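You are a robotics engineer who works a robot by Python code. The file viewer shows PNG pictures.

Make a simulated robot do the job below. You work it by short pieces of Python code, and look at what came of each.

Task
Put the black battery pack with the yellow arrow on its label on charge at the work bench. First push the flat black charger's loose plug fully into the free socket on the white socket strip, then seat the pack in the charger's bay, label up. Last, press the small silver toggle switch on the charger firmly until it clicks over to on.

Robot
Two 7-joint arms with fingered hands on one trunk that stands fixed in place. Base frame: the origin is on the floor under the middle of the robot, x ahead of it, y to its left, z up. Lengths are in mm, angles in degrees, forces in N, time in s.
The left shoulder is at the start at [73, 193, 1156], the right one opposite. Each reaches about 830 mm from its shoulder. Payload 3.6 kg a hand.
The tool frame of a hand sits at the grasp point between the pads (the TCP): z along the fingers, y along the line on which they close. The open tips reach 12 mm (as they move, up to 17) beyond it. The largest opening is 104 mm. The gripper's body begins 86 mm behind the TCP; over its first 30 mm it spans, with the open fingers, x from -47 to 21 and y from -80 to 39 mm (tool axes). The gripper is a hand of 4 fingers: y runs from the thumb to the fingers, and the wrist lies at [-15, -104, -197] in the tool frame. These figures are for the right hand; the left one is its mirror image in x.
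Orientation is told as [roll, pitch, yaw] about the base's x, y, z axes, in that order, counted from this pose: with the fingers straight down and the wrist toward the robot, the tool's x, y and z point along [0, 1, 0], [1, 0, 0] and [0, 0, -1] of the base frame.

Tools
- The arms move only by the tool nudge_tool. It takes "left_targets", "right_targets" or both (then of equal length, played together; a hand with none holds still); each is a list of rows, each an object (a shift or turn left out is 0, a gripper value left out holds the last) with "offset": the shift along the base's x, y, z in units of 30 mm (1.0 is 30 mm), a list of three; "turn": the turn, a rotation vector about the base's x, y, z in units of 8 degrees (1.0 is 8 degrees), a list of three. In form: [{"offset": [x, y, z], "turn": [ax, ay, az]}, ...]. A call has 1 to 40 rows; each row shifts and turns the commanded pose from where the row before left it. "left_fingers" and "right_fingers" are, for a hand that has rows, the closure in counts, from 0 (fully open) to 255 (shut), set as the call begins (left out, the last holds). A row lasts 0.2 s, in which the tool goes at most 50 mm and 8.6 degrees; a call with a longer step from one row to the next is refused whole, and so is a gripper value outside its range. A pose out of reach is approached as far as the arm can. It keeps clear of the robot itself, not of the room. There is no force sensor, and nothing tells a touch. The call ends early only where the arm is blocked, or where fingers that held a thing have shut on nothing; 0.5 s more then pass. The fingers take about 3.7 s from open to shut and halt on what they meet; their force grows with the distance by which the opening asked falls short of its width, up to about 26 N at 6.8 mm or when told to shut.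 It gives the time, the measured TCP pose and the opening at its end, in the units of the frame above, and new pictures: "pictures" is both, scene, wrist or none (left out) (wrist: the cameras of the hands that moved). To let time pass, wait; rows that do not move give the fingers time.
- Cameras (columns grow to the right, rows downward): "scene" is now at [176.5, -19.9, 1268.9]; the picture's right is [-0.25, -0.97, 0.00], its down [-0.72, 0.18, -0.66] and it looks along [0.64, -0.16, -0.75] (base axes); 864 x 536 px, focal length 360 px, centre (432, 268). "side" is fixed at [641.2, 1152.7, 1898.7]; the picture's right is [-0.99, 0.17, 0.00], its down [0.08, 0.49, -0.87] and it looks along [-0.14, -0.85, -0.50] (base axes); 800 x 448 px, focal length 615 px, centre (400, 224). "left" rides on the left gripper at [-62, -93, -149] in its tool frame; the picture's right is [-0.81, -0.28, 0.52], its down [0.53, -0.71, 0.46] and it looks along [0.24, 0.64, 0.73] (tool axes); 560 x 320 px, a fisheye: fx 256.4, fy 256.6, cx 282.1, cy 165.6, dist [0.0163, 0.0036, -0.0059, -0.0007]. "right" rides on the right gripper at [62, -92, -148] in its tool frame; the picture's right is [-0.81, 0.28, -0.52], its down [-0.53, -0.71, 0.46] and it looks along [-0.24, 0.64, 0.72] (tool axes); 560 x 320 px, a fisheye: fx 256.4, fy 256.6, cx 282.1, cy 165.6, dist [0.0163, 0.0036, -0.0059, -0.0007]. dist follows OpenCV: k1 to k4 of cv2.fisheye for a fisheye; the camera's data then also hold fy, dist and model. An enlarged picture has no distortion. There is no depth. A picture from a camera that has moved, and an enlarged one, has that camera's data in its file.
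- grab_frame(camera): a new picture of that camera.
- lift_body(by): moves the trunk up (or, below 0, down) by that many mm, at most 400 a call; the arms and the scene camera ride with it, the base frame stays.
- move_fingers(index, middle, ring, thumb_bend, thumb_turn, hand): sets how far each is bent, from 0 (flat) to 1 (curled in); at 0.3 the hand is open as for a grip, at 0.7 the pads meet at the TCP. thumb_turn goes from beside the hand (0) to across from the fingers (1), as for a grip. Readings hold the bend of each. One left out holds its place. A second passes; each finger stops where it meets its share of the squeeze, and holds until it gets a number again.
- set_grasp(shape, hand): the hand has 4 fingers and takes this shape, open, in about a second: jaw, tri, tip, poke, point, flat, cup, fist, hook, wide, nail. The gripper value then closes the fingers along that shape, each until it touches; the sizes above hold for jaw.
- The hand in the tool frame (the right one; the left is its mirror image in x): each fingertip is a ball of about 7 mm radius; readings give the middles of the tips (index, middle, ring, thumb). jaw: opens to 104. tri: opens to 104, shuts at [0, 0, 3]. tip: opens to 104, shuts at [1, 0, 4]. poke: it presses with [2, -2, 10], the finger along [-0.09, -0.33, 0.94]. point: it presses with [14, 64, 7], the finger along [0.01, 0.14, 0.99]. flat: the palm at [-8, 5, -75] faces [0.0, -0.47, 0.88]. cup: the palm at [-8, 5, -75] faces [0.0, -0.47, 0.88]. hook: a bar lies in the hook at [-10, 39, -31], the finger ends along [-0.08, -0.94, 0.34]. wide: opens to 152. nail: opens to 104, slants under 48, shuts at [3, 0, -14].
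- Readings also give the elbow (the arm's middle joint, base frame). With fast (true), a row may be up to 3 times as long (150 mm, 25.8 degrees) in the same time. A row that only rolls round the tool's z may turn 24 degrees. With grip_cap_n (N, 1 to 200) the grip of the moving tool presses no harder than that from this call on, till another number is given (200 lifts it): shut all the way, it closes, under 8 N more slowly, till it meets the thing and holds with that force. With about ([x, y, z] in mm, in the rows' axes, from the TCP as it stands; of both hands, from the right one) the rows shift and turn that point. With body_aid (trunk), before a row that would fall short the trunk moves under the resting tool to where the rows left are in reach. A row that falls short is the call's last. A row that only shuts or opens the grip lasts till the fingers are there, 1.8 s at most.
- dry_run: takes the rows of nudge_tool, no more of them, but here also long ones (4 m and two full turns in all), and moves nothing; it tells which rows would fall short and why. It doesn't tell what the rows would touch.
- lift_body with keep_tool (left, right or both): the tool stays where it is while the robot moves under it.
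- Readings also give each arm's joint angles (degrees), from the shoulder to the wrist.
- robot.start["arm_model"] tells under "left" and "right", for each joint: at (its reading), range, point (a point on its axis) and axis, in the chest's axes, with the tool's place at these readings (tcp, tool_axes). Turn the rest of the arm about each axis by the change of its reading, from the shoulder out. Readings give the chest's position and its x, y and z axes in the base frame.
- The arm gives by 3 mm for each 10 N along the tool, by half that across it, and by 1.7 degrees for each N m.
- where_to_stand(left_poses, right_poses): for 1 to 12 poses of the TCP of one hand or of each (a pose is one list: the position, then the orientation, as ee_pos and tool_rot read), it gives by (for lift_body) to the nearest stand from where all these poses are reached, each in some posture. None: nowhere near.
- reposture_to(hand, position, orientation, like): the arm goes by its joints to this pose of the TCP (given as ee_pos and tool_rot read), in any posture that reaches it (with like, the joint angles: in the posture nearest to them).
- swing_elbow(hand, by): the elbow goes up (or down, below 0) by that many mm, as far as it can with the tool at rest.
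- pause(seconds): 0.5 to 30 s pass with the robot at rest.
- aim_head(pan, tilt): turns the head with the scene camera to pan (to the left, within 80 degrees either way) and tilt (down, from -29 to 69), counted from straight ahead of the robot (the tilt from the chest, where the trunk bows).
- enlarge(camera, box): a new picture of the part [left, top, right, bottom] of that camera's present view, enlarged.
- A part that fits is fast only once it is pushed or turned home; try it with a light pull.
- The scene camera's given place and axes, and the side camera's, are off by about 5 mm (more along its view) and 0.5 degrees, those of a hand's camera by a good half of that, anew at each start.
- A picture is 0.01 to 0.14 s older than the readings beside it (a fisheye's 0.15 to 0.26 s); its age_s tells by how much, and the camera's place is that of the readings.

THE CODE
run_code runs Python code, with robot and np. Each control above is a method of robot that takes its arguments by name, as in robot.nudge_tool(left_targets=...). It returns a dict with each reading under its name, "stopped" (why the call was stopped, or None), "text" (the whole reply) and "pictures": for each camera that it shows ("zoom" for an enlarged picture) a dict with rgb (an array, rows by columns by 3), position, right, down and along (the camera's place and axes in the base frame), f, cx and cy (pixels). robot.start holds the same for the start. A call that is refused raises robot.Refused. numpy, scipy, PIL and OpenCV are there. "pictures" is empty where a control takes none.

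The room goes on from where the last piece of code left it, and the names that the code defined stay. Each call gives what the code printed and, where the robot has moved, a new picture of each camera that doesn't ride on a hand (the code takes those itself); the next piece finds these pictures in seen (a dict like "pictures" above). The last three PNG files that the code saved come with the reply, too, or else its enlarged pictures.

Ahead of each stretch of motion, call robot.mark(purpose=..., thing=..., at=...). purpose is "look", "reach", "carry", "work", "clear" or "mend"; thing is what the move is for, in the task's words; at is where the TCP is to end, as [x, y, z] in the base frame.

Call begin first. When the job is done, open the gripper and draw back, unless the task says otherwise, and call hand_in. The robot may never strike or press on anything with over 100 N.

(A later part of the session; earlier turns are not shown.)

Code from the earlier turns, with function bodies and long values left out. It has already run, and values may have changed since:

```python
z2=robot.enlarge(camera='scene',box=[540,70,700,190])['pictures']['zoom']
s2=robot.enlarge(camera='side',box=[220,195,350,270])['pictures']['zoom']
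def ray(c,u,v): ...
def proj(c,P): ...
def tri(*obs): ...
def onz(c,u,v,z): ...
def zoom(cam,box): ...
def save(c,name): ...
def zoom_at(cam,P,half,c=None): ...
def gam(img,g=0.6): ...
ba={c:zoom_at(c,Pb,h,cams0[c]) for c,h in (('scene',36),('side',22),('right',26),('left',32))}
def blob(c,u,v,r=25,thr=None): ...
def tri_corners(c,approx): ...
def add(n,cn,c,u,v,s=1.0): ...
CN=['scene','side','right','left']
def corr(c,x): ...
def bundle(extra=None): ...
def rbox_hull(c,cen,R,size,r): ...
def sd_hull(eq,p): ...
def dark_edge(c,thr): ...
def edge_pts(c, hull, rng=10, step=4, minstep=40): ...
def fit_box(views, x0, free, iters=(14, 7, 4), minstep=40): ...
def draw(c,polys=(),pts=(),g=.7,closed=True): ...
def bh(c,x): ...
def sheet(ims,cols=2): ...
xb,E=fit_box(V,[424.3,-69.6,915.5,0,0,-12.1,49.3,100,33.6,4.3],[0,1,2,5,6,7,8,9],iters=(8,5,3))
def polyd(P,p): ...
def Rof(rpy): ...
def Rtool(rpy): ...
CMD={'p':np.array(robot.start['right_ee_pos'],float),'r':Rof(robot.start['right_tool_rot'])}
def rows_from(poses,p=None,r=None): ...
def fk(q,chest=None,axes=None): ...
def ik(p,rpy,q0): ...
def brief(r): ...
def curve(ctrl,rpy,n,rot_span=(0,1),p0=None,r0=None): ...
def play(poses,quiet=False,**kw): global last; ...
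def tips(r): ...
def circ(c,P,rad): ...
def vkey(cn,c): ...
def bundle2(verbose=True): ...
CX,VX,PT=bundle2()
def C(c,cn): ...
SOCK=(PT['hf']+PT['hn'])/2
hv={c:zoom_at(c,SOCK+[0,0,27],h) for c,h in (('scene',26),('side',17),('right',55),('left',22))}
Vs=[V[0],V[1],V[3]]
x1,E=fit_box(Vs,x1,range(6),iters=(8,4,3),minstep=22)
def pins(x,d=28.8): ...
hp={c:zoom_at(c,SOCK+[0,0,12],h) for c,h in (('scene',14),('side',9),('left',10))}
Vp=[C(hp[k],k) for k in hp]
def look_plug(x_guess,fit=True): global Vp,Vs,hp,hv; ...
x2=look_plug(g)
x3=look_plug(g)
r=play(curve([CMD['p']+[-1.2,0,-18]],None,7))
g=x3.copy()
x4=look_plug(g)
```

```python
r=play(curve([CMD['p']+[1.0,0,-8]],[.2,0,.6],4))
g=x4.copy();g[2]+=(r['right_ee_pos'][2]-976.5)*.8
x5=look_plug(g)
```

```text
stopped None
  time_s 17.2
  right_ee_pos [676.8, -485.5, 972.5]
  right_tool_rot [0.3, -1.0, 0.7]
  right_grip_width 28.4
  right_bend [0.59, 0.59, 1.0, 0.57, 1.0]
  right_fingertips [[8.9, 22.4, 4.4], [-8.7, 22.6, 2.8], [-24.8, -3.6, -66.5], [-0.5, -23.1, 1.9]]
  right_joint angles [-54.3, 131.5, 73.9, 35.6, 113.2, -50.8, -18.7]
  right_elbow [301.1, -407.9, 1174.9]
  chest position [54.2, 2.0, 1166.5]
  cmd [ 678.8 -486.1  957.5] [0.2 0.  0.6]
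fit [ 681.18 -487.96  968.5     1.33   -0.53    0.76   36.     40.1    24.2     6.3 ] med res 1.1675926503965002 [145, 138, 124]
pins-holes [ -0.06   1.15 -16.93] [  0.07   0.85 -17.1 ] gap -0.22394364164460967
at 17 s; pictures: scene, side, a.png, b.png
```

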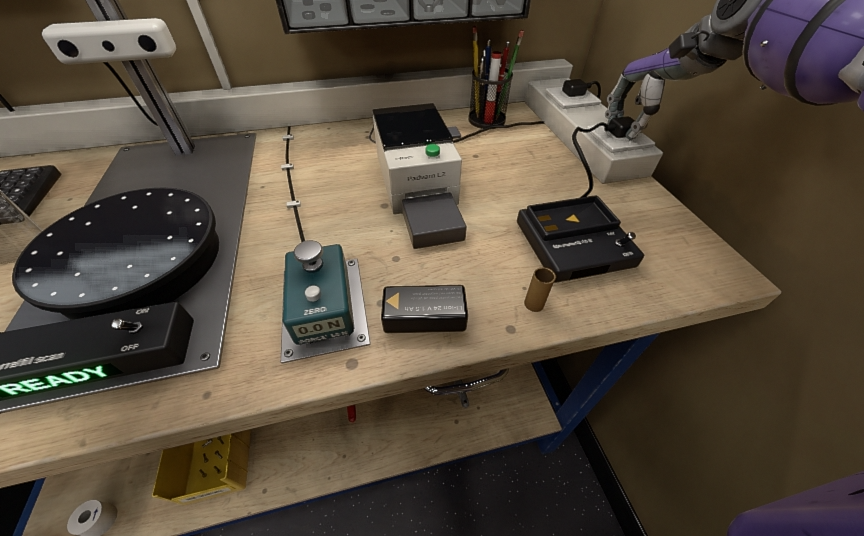

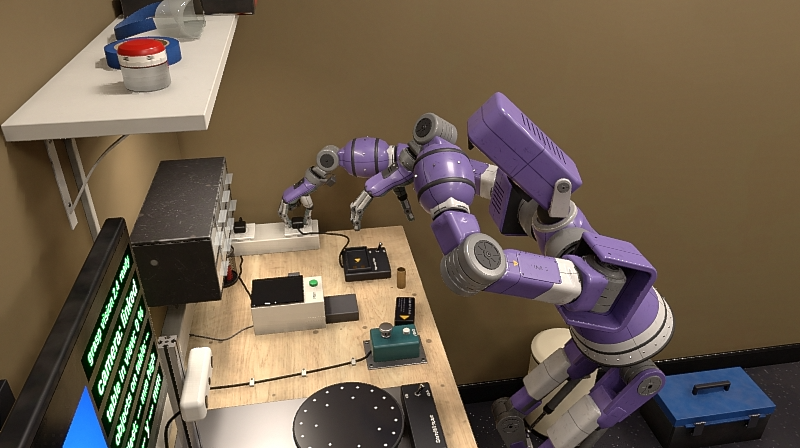

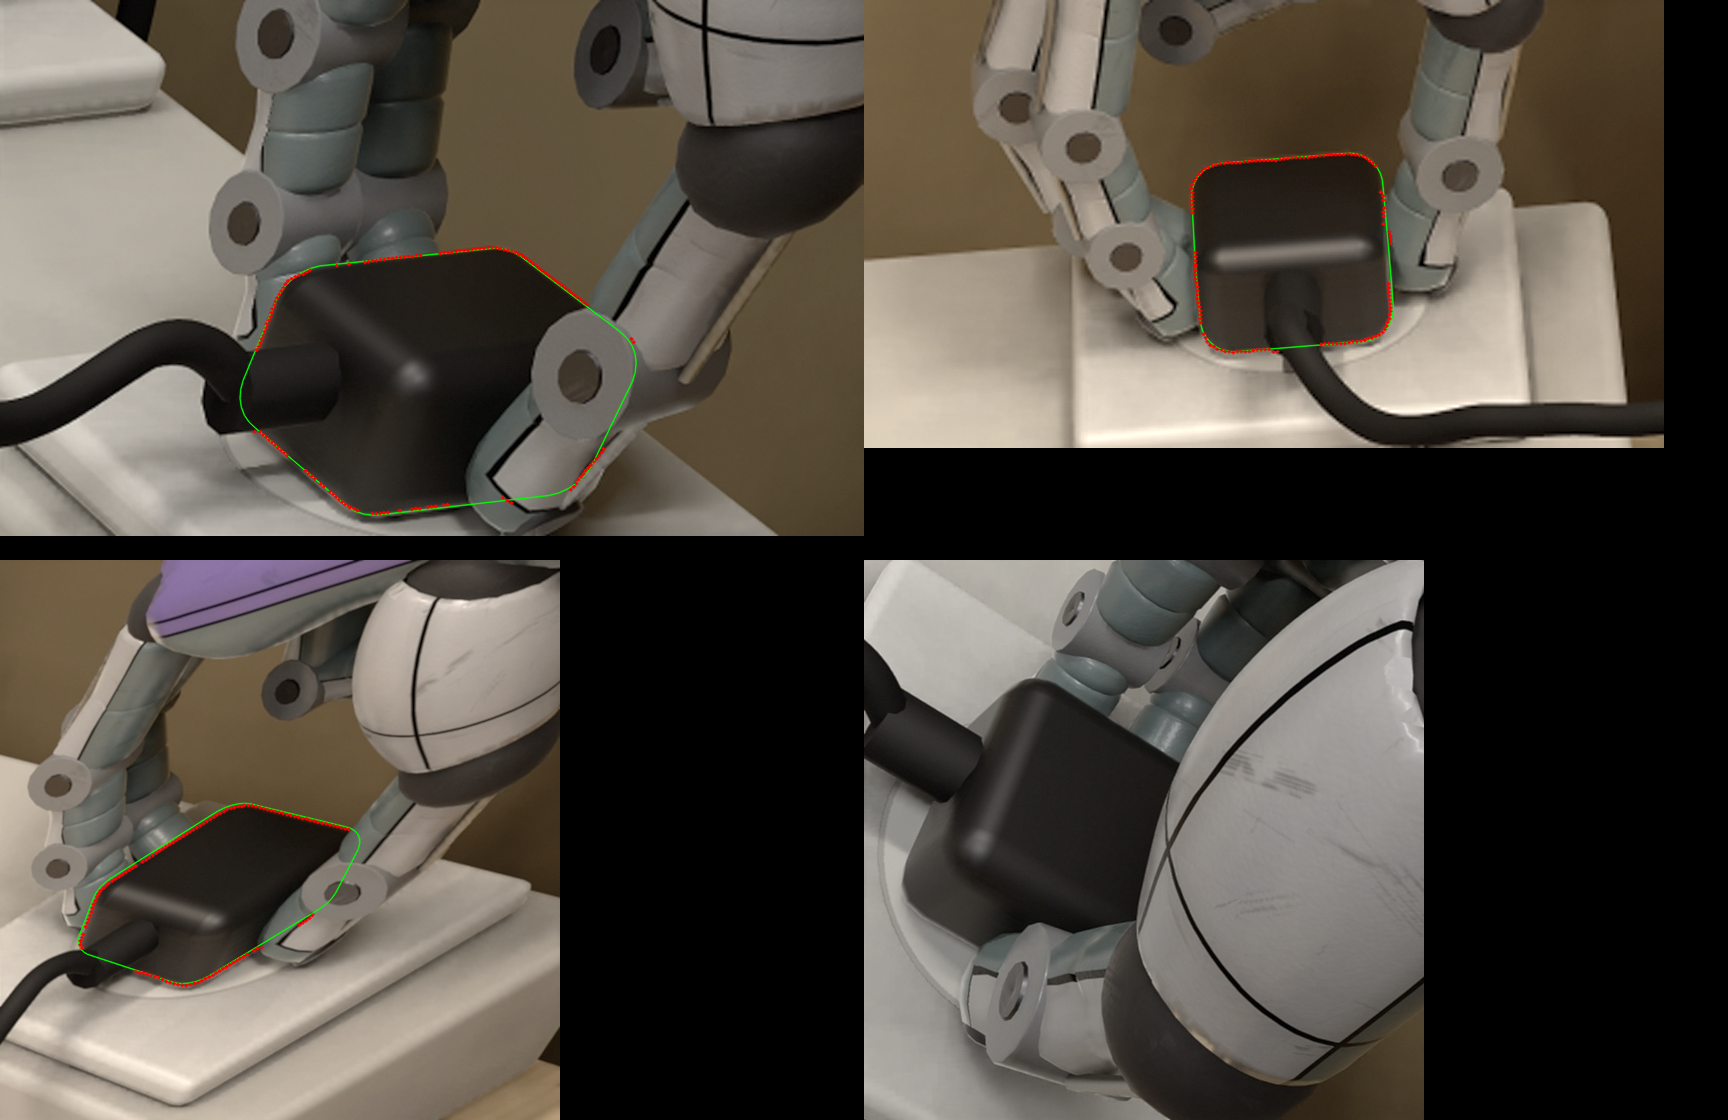

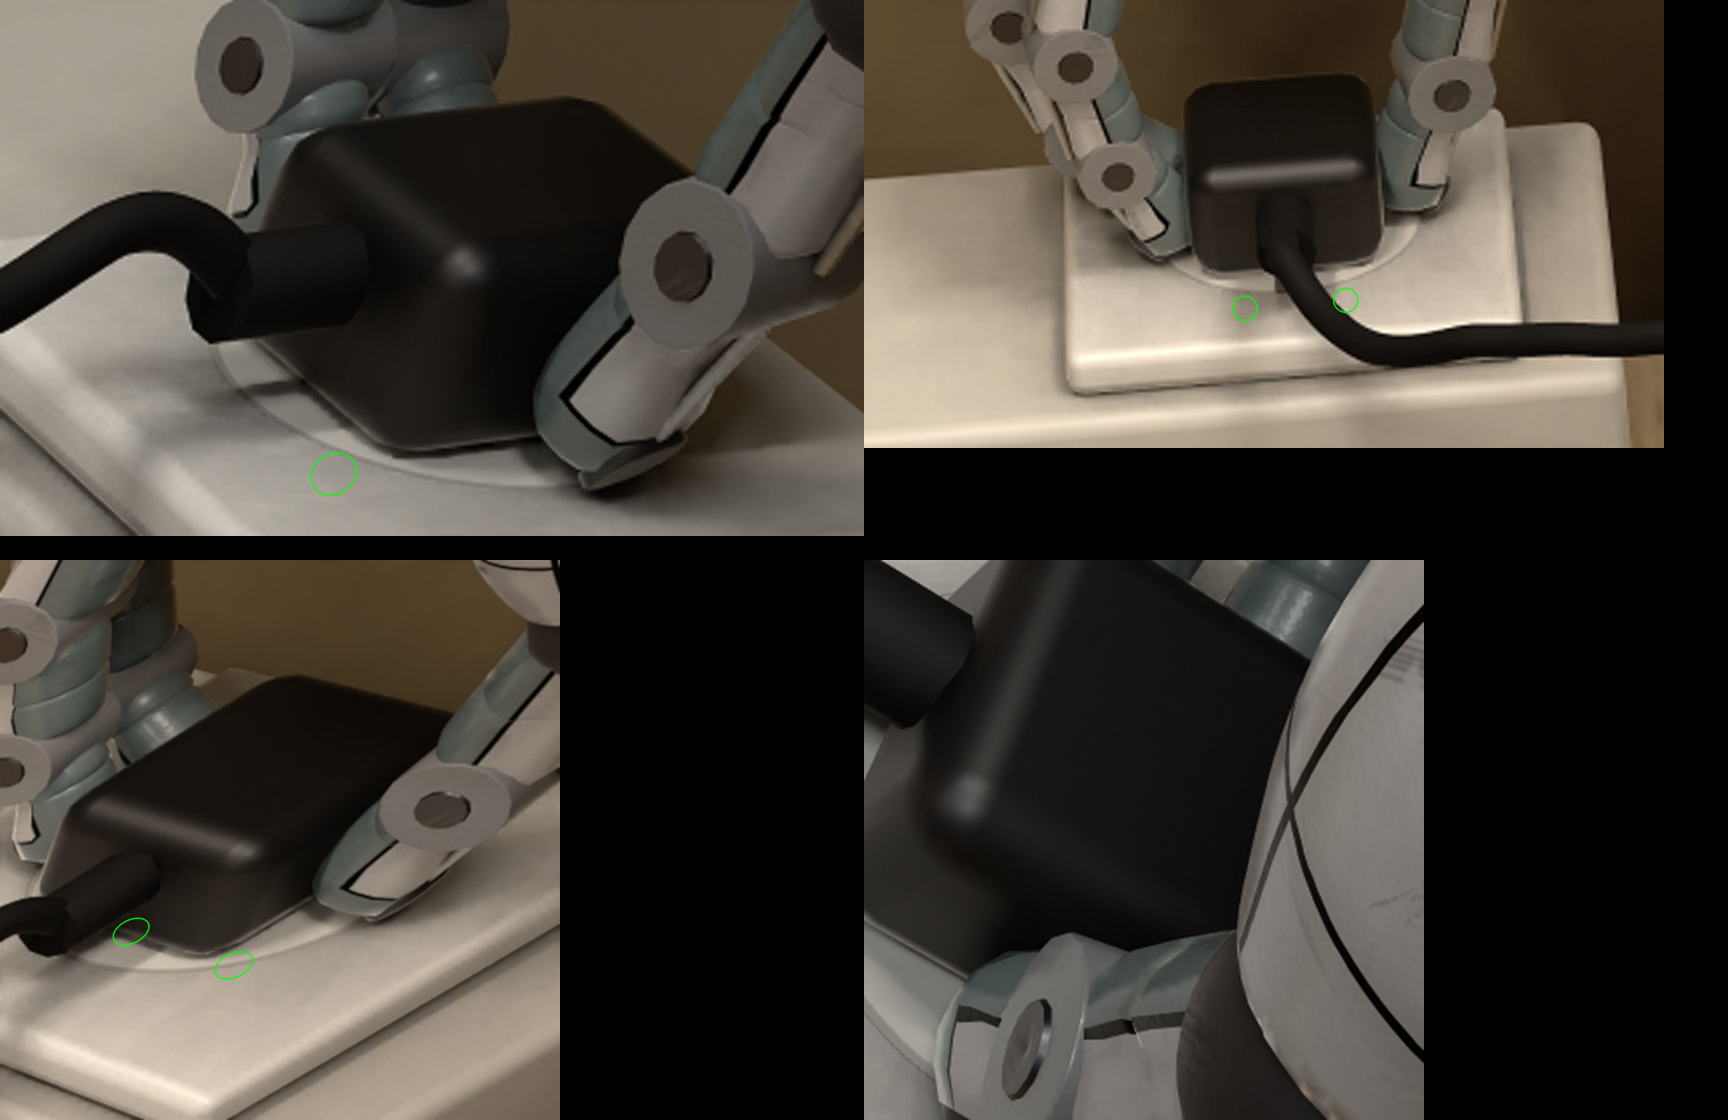

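```python
def side_gap(x0):
    c=C(zoom_at('side',x0[:3],13),'side')
    x,E=fit_box([c],x0,[0,2],iters=(10,5,3),minstep=22);print('gap',x[2]-12-SOCK[2]);return c,x,E
c1,xa,E1=side_gap(np.r_[SOCK+[0,0,12],0,0,0,36,40.1,24.2,6.3])
o=tri((C(z2,'scene'),235,52),(C(s2,'side'),130,172))[0];print(o)
c2,xo,E2=side_gap(np.r_[o[0],SOCK[1]-.3,SOCK[2]+12,0,0,0,36,40.1,24.2,6.3])
save(sheet([draw(c1,[bh(c1,xa)],E1[0]),draw(c2,[bh(c2,xo)],E2[0])]),'a.png')
```

```text
fit [ 681.2  -488.28  968.07    0.      0.      0.     36.     40.1    24.2     6.3 ] med res 1.239845177095276 [139]
gap -0.6605065088153879
[ 850.91 -485.48  981.52]
fit [ 852.31 -488.58  968.98    0.      0.      0.     36.     40.1    24.2     6.3 ] med res 0.7589013984488702 [159]
gap 0.2532904487640053
at 17 s; pictures: a.png
```

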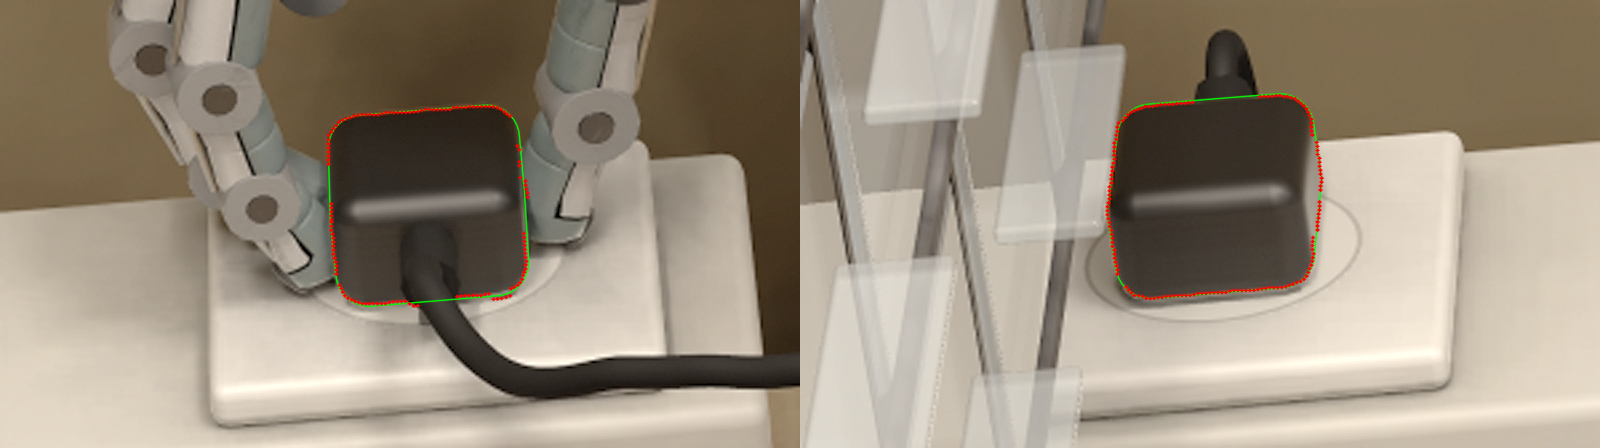

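```python
robot.mark(purpose='work',thing="charger's plug (light pull to check it holds)",at=[678,-486,975])
r=play(curve([[678.8,-486.2,976.3]],[.3,-.3,.6],5))
c1,xa,E1=side_gap(np.r_[SOCK+[0,0,12],0,0,0,36,40.1,24.2,6.3])
zz=zoom_at('scene',SOCK+[0,0,8],16)
save(sheet([draw(c1,[bh(c1,xa)],E1[0]),zz['rgb']]),'a.png')
```

```text
stopped None
  time_s 18.4
  right_ee_pos [678.0, -485.8, 974.6]
  right_tool_rot [0.3, -0.2, 0.7]
  right_grip_width 27.6
  right_bend [0.59, 0.59, 1.0, 0.57, 1.0]
  right_fingertips [[8.9, 22.4, 4.4], [-8.6, 21.6, 4.0], [-24.8, -3.6, -66.5], [-0.1, -23.0, 2.9]]
  right_joint angles [-53.6, 131.7, 73.5, 35.5, 113.0, -52.0, -18.4]
  right_elbow [300.2, -407.1, 1175.2]
  chest position [56.3, 0.7, 1164.4]
  cmd [ 678.8 -486.2  976.3] [ 0.3 -0.3  0.6]
fit [ 681.73 -488.28  968.04    0.      0.      0.     36.     40.1    24.2     6.3 ] med res 1.3626985093870587 [146]
gap -0.6906188515517897
at 18 s; pictures: scene, side, a.png
```

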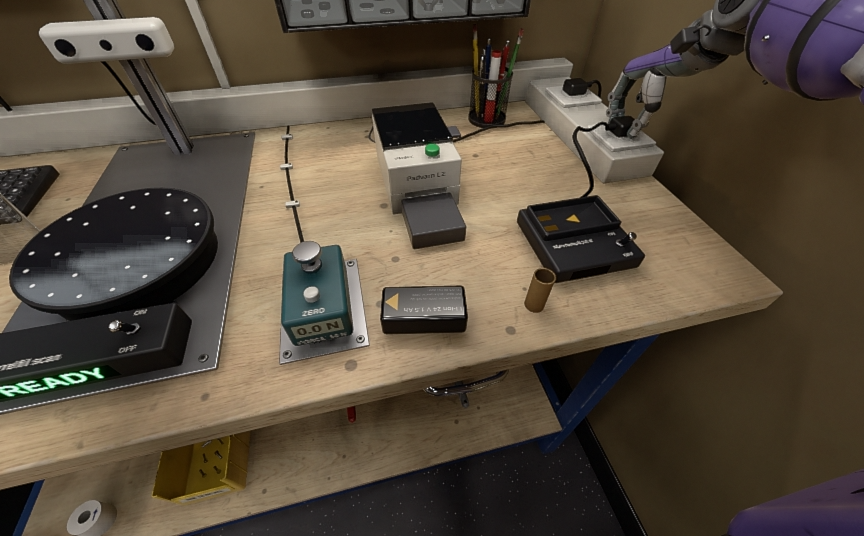

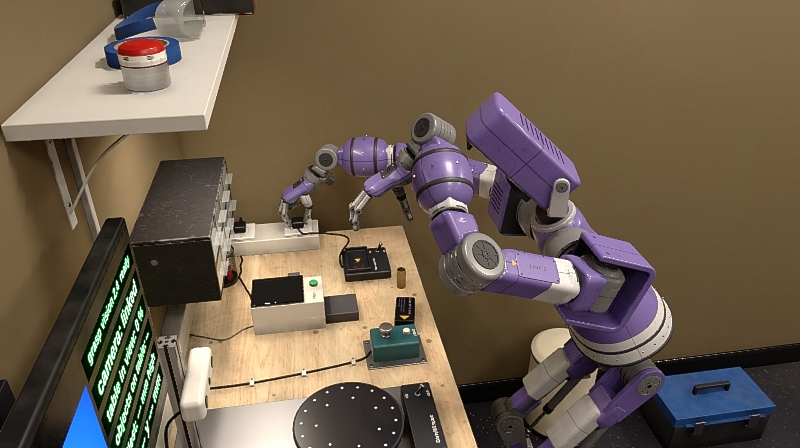

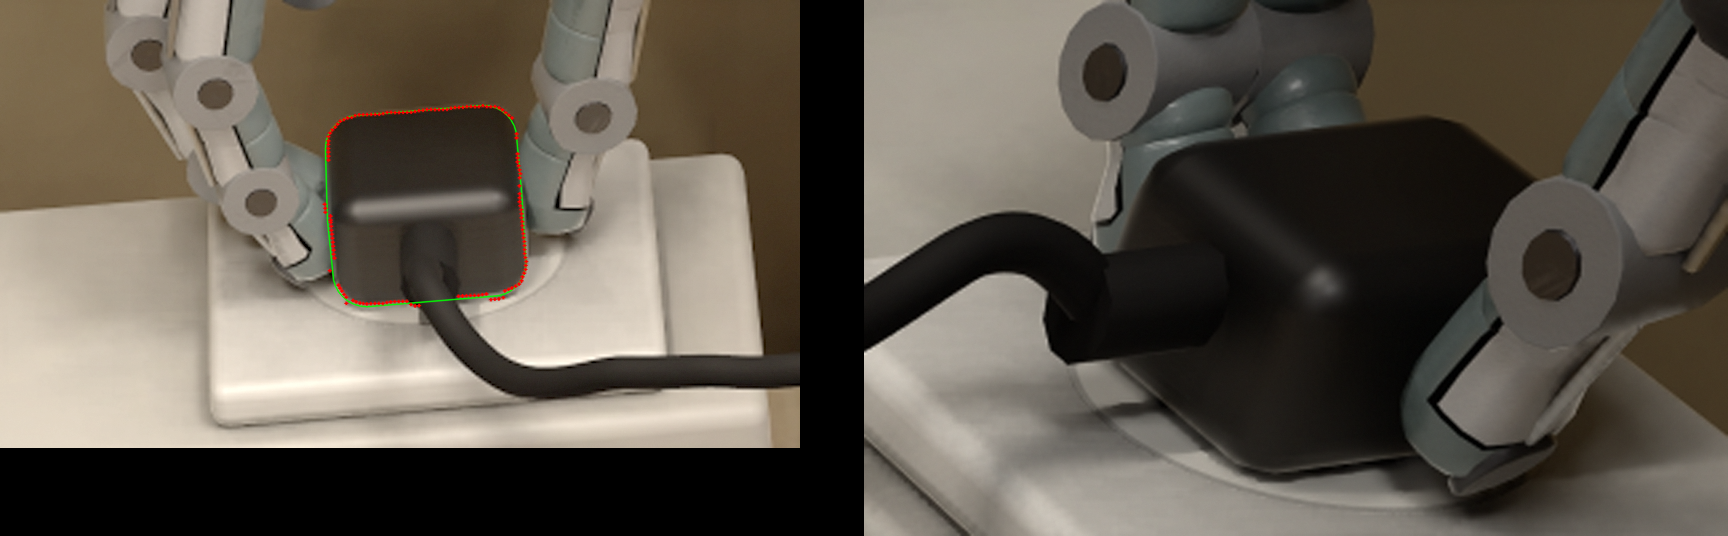

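```python
V=[C(ba[k],k) for k in CN]
xb,E=fit_box(V,xb+np.r_[-.8,-1,-1.6,np.zeros(7)],[0,1,2,5,6,7,8,9],iters=(8,5,3))
ch2={c:zoom_at(c,[530,-325,935],h) for c,h in (('scene',42),('side',22),('left',36))}
print(robot.grab_frame(camera='right')['pictures']['right']['position'])
ch2['right']=zoom_at('right',[520,-315,935],60)
save(sheet([gam(ch2[k]['rgb']) for k in CN]),'a.png')
GP=np.array([xb[0],xb[1],xb[2]+xb[8]/2-5])+Rtool([0,0,xb[5]])@[.3,0,0];print('grasp',GP)
path=curve([[679,-486,1080],[600,-400,1060],[440,-150,1050],[GP[0],GP[1],1050],[GP[0],GP[1],965]],[0,0,xb[5]],20,(.15,.85))
d=robot.dry_run(right_targets=rows_from(path+curve([GP],None,4,p0=path[-1][0],r0=path[-1][1])));print(d['text'])
print(max(np.linalg.norm(x['offset'])*30 for x in rows_from(path)))
q=np.array(last['right_joint angles'])
for p,s in path[::2]+[(GP,path[-1][1])]:
    q,e=ik(p,s.as_euler('xyz',degrees=True),q);print(p,q,round(e,1))
```

```text
fit [423.65 -70.62 913.79   0.     0.   -11.98  49.52 100.17  33.94   4.64] med res 0.2565522728068288 [388, 189, 257, 296]
[ 584.8 -425.8 1123.1]
grasp [423.71 -70.33 925.76]
every row is in reach
right fingertips at the last pose, as now bent (base frame): [[447.0, -66.0, 922.0], [443.0, -84.0, 922.0], [414.0, -94.0, 992.0], [401.0, -66.0, 923.0]]
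42.49149430952142
[ 678.76 -486.13  980.42] [-52.94 131.66  73.52  35.46 112.9  -52.44 -18.32] 0.0
[ 674.13 -480.66 1009.7 ] [-48.46 130.11  72.23  39.65 110.54 -54.68 -14.74] 0.0
[ 647.67 -446.95 1040.79] [-39.6  122.48  69.    60.4  101.   -55.87   0.76] 0.0
[ 606.56 -390.06 1052.59] [-32.72 115.61  67.4   83.89  88.17 -59.34  22.58] 0.0
[ 561.08 -322.4  1054.54] [-28.93 112.81  67.35 103.7   78.78 -65.59  43.49] 0.0
[ 516.01 -250.45 1051.14] [-27.2  115.37  67.95 119.25  73.64 -72.65  63.93] 0.0
[ 475.4  -180.18 1043.16] [-27.13 123.66  69.33 129.74  72.14 -79.1   84.14] 0.0
[ 443.4  -118.35 1028.09] [-28.84 135.53  71.12 134.81  72.38 -84.01 102.39] 0.0
[426.07 -77.94 998.14] [-32.99 144.86  70.93 136.3   69.36 -85.91 113.9 ] 0.0
[423.73 -70.41 969.12] [-38.35 147.    70.02 136.57  63.92 -87.24 117.44] 0.0
[423.71 -70.33 925.76] [-48.4  147.    69.93 136.18  54.4  -90.13 118.61] 0.0
at 18 s; pictures: scene, side, a.png
```

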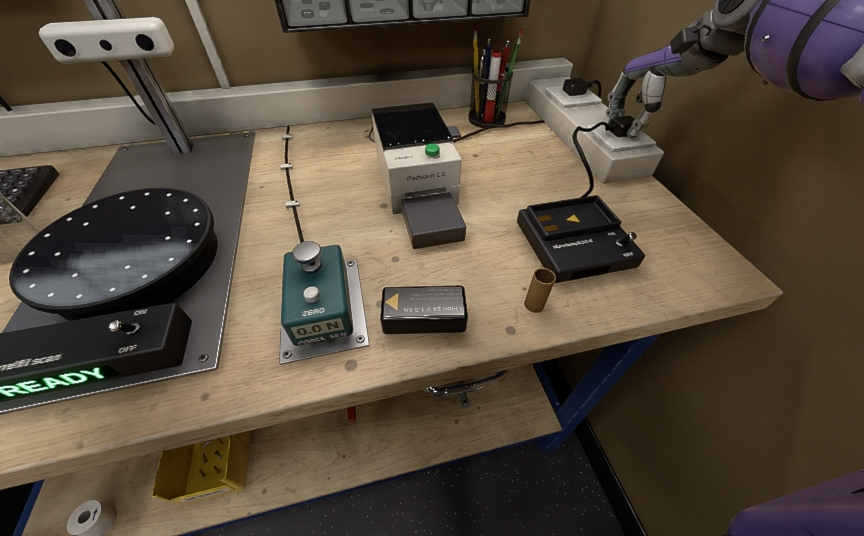

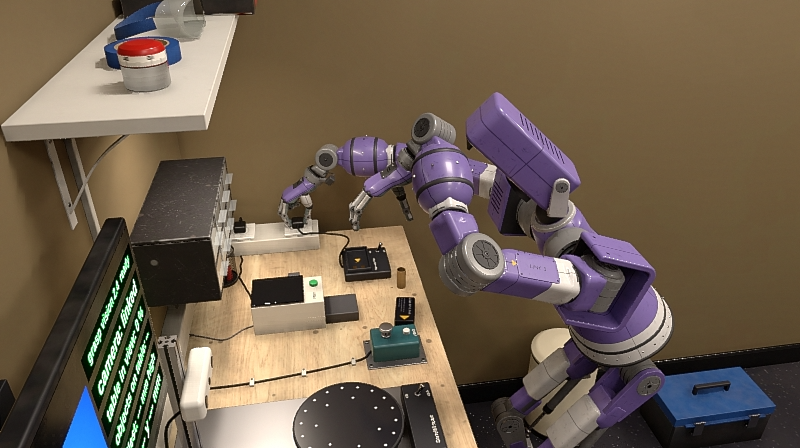

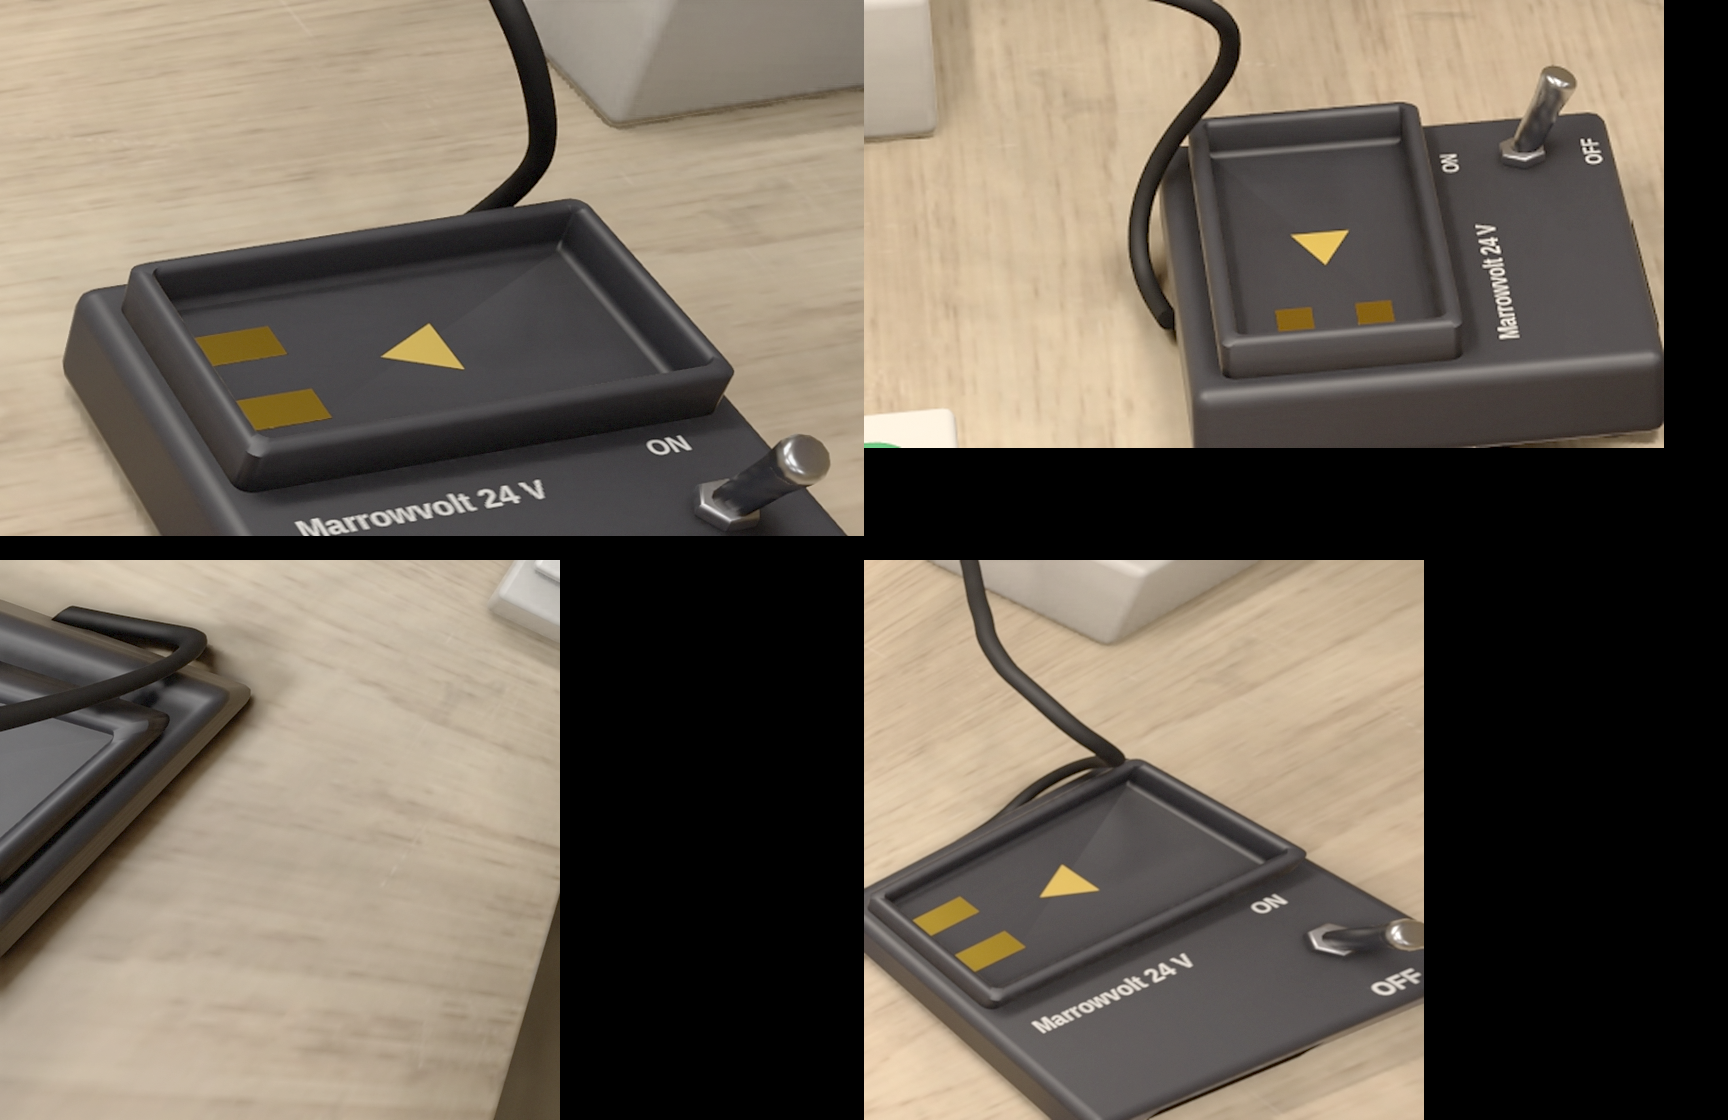

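```python
robot.mark(purpose='clear',thing="charger's plug",at=[678,-486,976])
r=play([(CMD['p'],CMD['r'])],right_fingers=135,quiet=True);print(r['right_grip_width'],r['right_ee_pos'],r['time_s'])
assert r['right_grip_width']>42
robot.mark(purpose='reach',thing='black battery pack with the yellow arrow',at=[424,-70,926])
path=curve([[679,-486,1090],[600,-400,1060],[440,-150,1050],[GP[0]+.8,GP[1],1050],[GP[0]+.8,GP[1],962]],[0,0,xb[5]],20,(.15,.85))
r=play(path,right_fingers=85,pictures='wrist')
T=tips(r)
hv={c:zoom_at(c,[424,-70,930],h) for c,h in (('scene',46),('side',22),('right',70),('left',36))}
V=[C(hv[k],k) for k in CN]
save(sheet([draw(c,[circ(c,T[i],7) for i in (0,1,3)]+[bh(c,xb)]) for c in V]),'a.png')
print('pack in tool',Rtool(r['right_tool_rot']).T@(xb[:3]-r['right_ee_pos']))
c1,xa,E1=side_gap(np.r_[SOCK+[0,0,12],0,0,0,36,40.1,24.2,6.3])
```

```text
48.3 [677.2, -486.0, 977.9] 19.9
  stopped None
  time_s 24.3
  right_ee_pos [422.9, -69.5, 962.7]
  right_tool_rot [-0.2, -0.1, -11.9]
  right_grip_width 70.3
  right_bend [0.44, 0.44, 0.95, 0.43, 0.99]
  right_fingertips [[8.2, 41.3, 4.8], [-9.2, 41.3, 4.4], [-25.1, -6.4, -55.6], [-0.3, -43.0, 3.4]]
  right_joint angles [-42.1, 146.8, 72.3, 136.5, 62.1, -89.8, 117.0]
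  right_elbow [339.3, -339.4, 1239.7]
  chest position [55.0, -0.0, 1166.1]
  cmd [424.51 -70.33 962.  ] [  0.     0.   -11.98]
pack in tool [-0.77  0.88 48.91]
fit [ 681.43 -488.28  968.36    0.      0.      0.     36.     40.1    24.2     6.3 ] med res 0.743201871249056 [168]
gap -0.36607996402733534
at 24 s; pictures: scene, side, a.png
```

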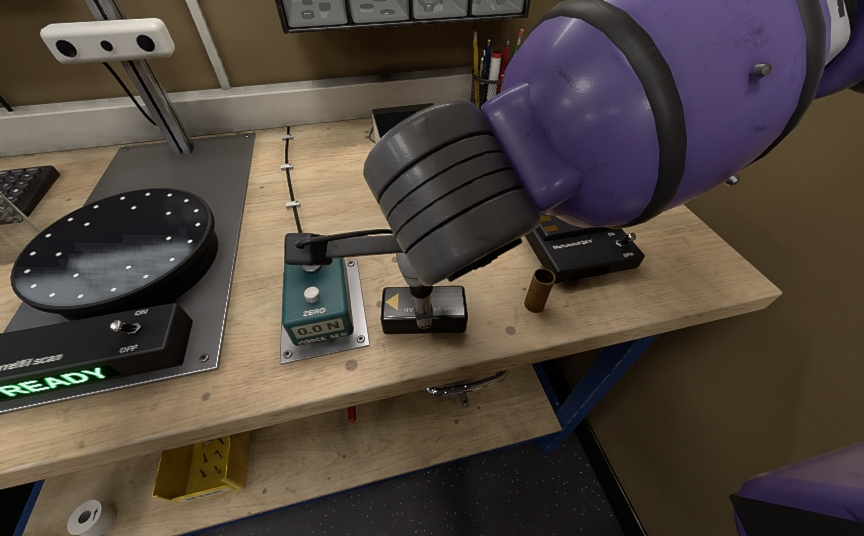

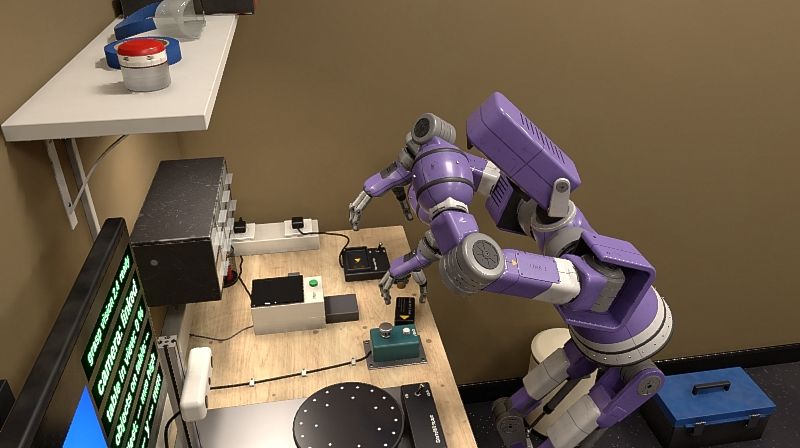

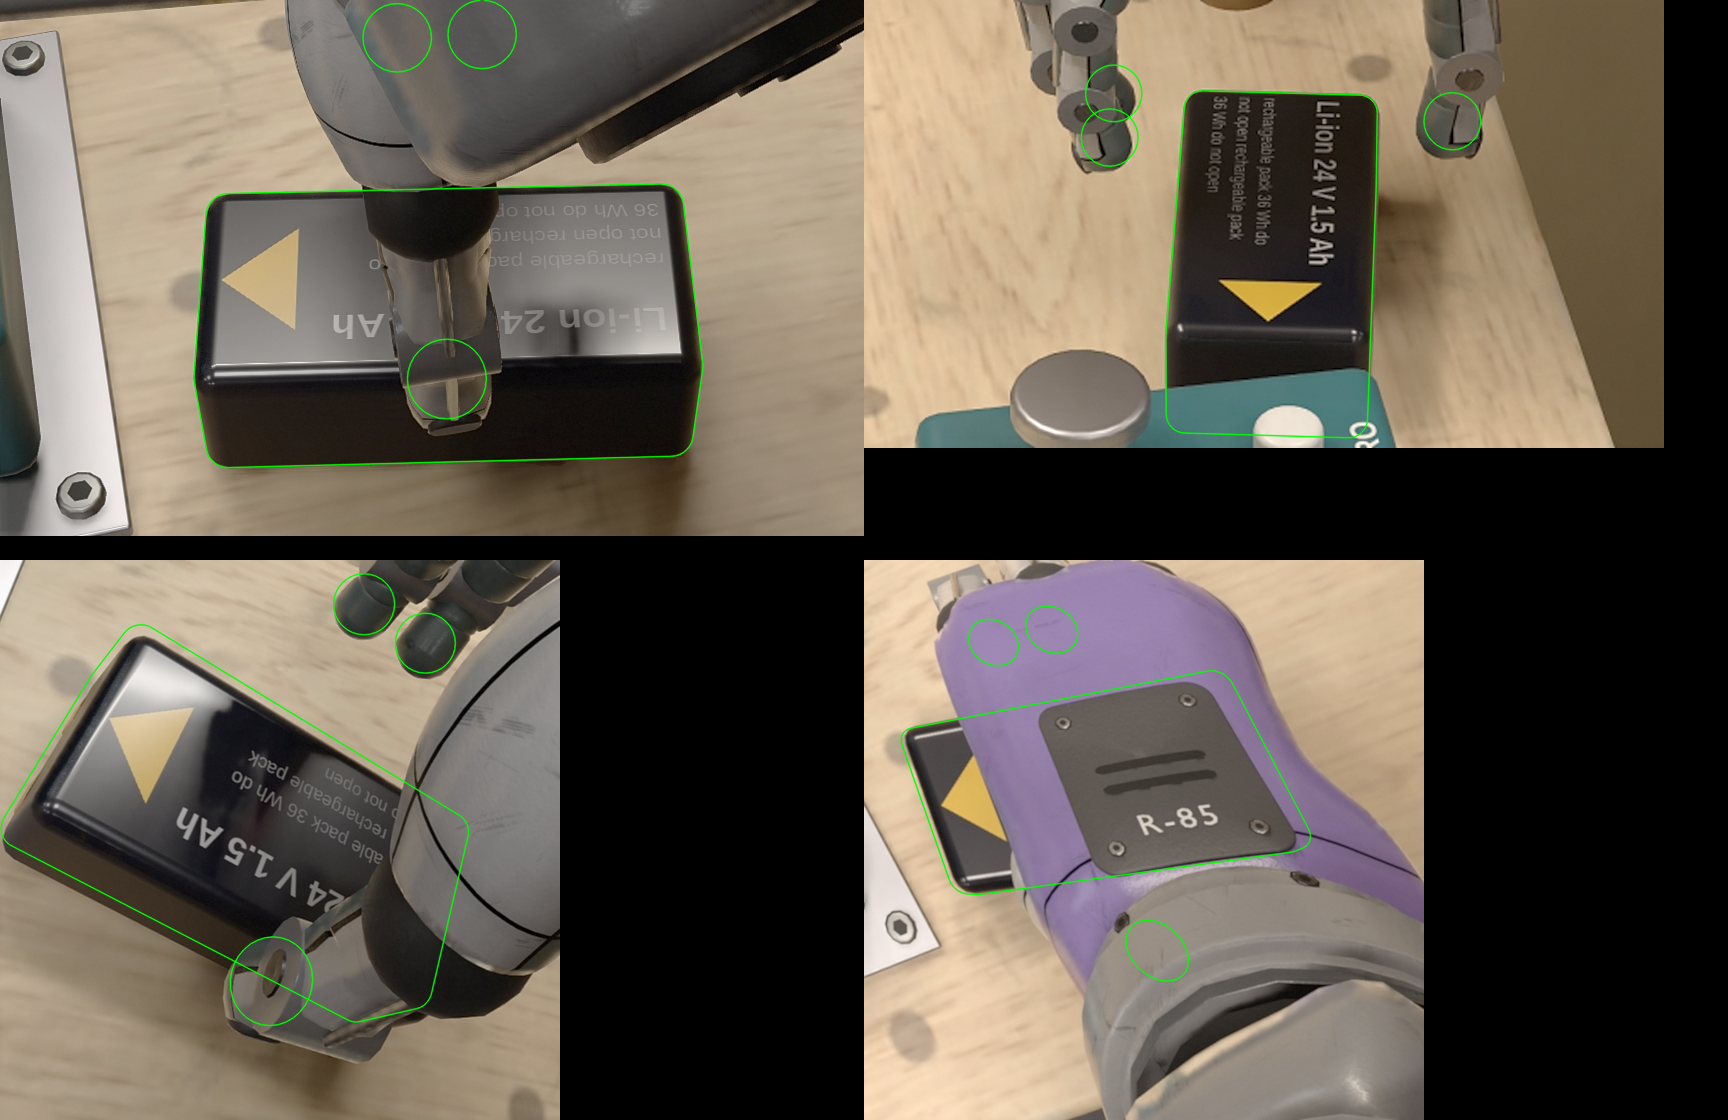

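```python
xbr,E=fit_box([V[2]],xb,[0,1],iters=(14,6,3));print('pack in tool (hand cam)',Rtool(r['right_tool_rot']).T@(xbr[:3]-r['right_ee_pos']))
r=play(curve([CMD['p']+[-.3,-.6,-37.3]],None,5),right_fingers=105)
assert not r['stopped'] and abs(r['right_ee_pos'][2]-925.5)<3
r=play([(CMD['p'],CMD['r'])]*2,right_fingers=255)
T=tips(r)
hv={c:zoom_at(c,[424,-70,920],h) for c,h in (('scene',46),('side',22),('right',80))}
V=[C(hv[k],k) for k in hv]
xbg,E=fit_box(V[:2],xb,range(6),iters=(12,6,3))
xbr,E2=fit_box(V[2:],xbg,range(3),iters=(16,6,3))
save(sheet([draw(c,[bh(c,x)],e) for c,e,x in zip(V,E+E2,(xbg,xbg,xbr))]),'a.png')
pin_t=Rtool(r['right_tool_rot']).T@(xbr[:3]-r['right_ee_pos'])
print('pack in tool',Rtool(r['right_tool_rot']).T@(xbg[:3]-r['right_ee_pos']),pin_t)
```

```text
fit [421.09 -71.59 913.79   0.     0.   -11.98  49.52 100.17  33.94   4.64] med res 0.23165184783772474 [210]
pack in tool (hand cam) [-2.25 -1.43 48.91]
  stopped None
  time_s 25.6
  right_ee_pos [423.8, -70.0, 925.8]
  right_tool_rot [-0.2, -0.1, -11.9]
  right_grip_width 61.7
  right_bend [0.46, 0.46, 0.95, 0.46, 1.0]
  right_fingertips [[8.8, 38.3, 4.0], [-8.4, 38.9, 3.5], [-25.1, -6.4, -55.6], [0.1, -37.8, 3.5]]
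  right_joint angles [-49.3, 147.0, 71.2, 136.0, 54.5, -91.2, 118.0]
  right_elbow [343.8, -336.8, 1199.7]
  chest position [54.4, -0.3, 1165.4]
  cmd [424.21 -70.93 924.7 ] [  0.     0.   -11.98]
  stopped None
  time_s 27.3
  right_ee_pos [423.7, -70.0, 925.8]
  right_tool_rot [-0.2, -0.1, -11.9]
  right_grip_width 40.0
  right_bend [0.54, 0.54, 1.0, 0.55, 1.0]
  right_fingertips [[8.0, 28.0, 3.8], [-9.4, 27.8, 3.6], [-24.9, -7.4, -61.6], [0.1, -30.2, 3.0]]
  right_joint angles [-49.3, 147.0, 71.2, 136.0, 54.4, -91.2, 118.0]
  right_elbow [343.8, -336.8, 1199.7]
  chest position [54.4, -0.3, 1165.4]
  cmd [424.21 -70.93 924.7 ] [  0.     0.   -11.98]
fit [423.9  -70.93 913.77  -0.1    0.14 -12.28  49.52 100.17  33.94   4.64] med res 0.2665205742315351 [142, 136]
fit [422.5  -71.07 916.14  -0.1    0.14 -12.28  49.52 100.17  33.94   4.64] med res 0.23422504072371453 [181]
pack in tool [-0.83  0.37 12.03] [-1.26 -0.97  9.66]
at 27 s; pictures: scene, side, a.png
```

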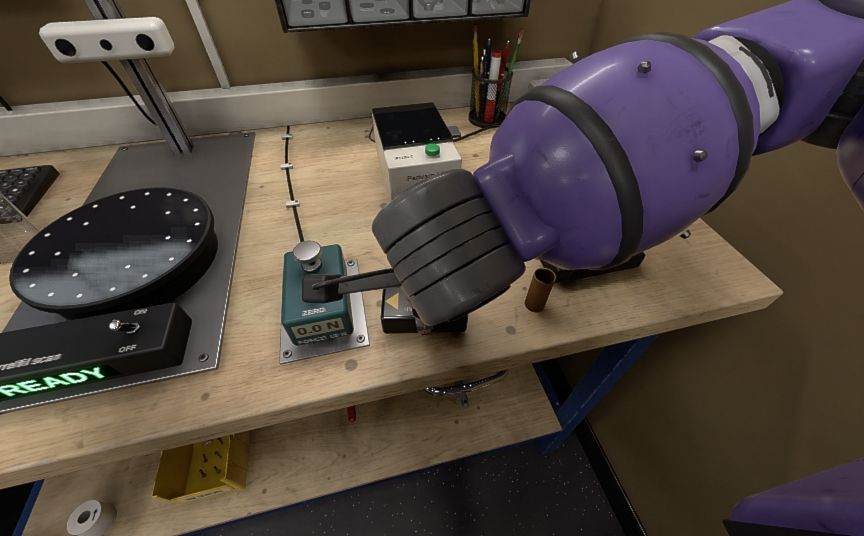

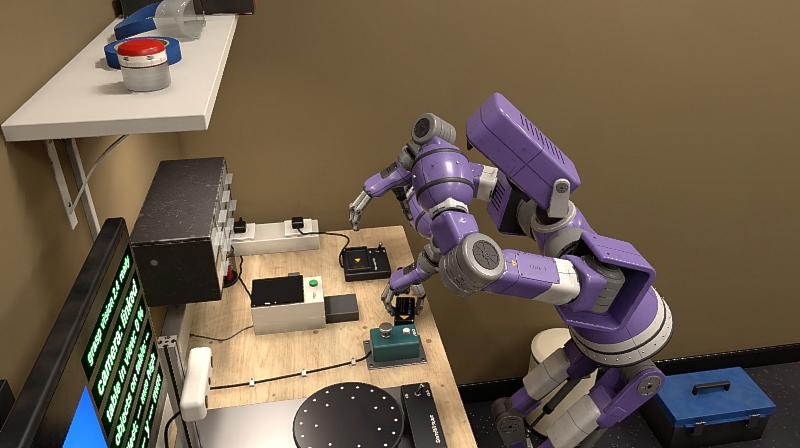

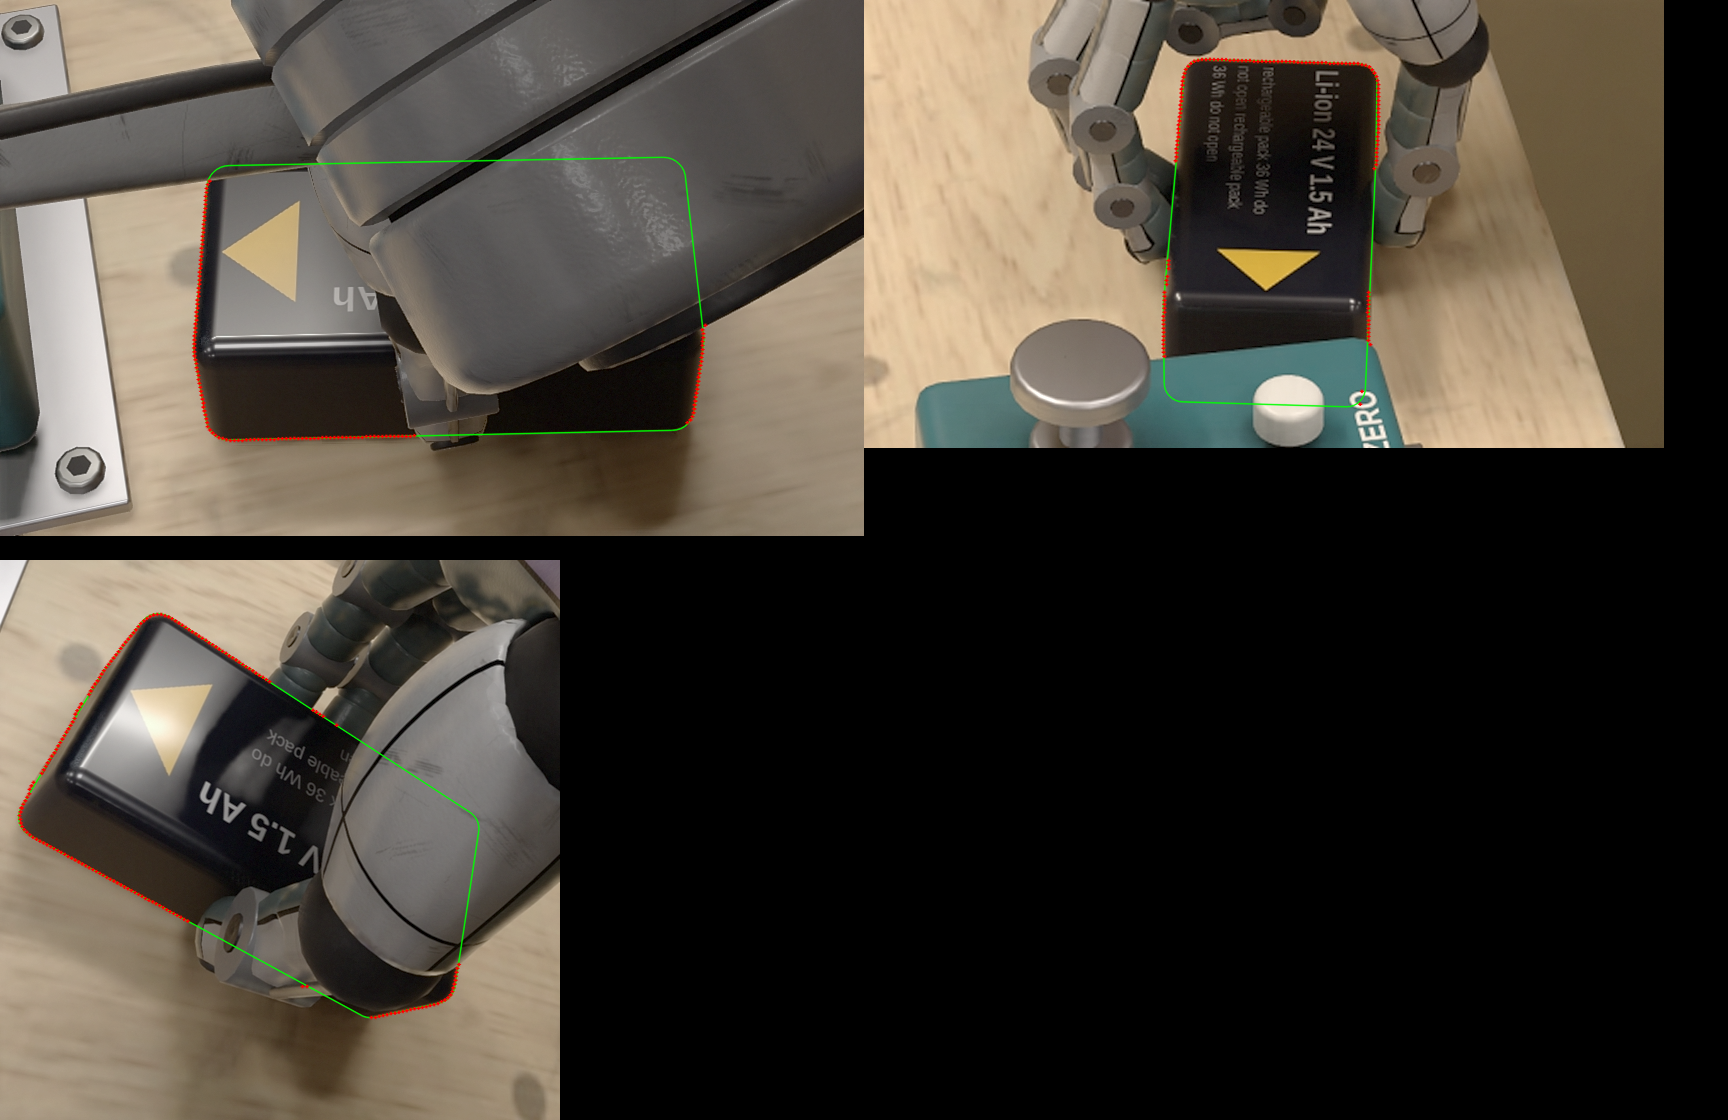

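```python
BAY=np.array([518.6,-312.6,928.4]);BYAW=-1.0
tgt=np.array([518.2,-311.0,975.5])
path=curve([[424,-71,1020],[440,-90,1025],[518,-260,1020],[tgt[0],tgt[1],1025],tgt],[0.1,-.1,BYAW+.3],17,(.15,.85))
d=robot.dry_run(right_targets=rows_from(path));assert 'every row is in reach' in d['text'],d['text']
robot.mark(purpose='carry',thing='black battery pack with the yellow arrow',at=[518,-311,957])
r=play(path,pictures='wrist')
def bay_rect(z,w,l):
    R=Rof([0,0,BYAW]).as_matrix();return np.array([BAY+R@[a*w/2,b*l/2,z] for a,b in((1,1),(1,-1),(-1,-1),(-1,1))])
def look_pack(r,guess=None):
    global hv,V
    cen=np.array(r['right_ee_pos'])+Rtool(r['right_tool_rot'])@[-2,1,12] if guess is None else guess[:3]
    hv={c:zoom_at(c,cen-[0,0,8],h) for c,h in (('scene',42),('side',22),('right',88),('left',34))}
    V=[C(hv[k],k) for k in CN]
    g=np.r_[cen,r['right_tool_rot'],xb[6:]] if guess is None else guess
    x,E=fit_box([V[0],V[1],V[3]],g,range(6),iters=(14,7,3),minstep=20)
    E=[E[0],E[1],[],E[2]]
    save(sheet([draw(c,[bh(c,x),proj(c,bay_rect(10,60.5,111))],e,g=.55) for c,e in zip(V,E)]),'a.png')
    save(sheet([gam(c['rgb'],.55) for c in V]),'b.png')
    print('pack bottom - bay',x[:3]+Rof(x[3:6]).as_matrix()@[0,0,-x[8]/2]-BAY,'yaw',x[5]-BYAW);return x
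y1=look_pack(r)
```

```text
stopped None
  time_s 31.2
  right_ee_pos [516.6, -311.3, 976.7]
  right_tool_rot [-0.1, -0.4, -0.9]
  right_grip_width 36.3
  right_bend [0.54, 0.55, 1.0, 0.55, 1.0]
  right_fingertips [[7.5, 26.7, 4.7], [-9.3, 27.8, 3.7], [-24.9, -3.7, -66.4], [0.1, -31.1, 2.7]]
  right_joint angles [-41.6, 104.1, 71.9, 117.2, 67.0, -61.5, 48.7]
  right_elbow [170.7, -489.2, 1179.1]
  chest position [55.6, -0.8, 1162.4]
  cmd [ 518.2 -311.   975.5] [ 0.1 -0.1 -0.7]
fit [ 516.97 -312.87  964.78   -0.85   -0.41   -1.36   49.52  100.17   33.94    4.64] med res 0.3766035382210191 [181, 108, 93]
pack bottom - bay [-1.52 -0.53 19.42] yaw -0.3616564279328165
at 31 s; pictures: scene, side, a.png, b.png
```

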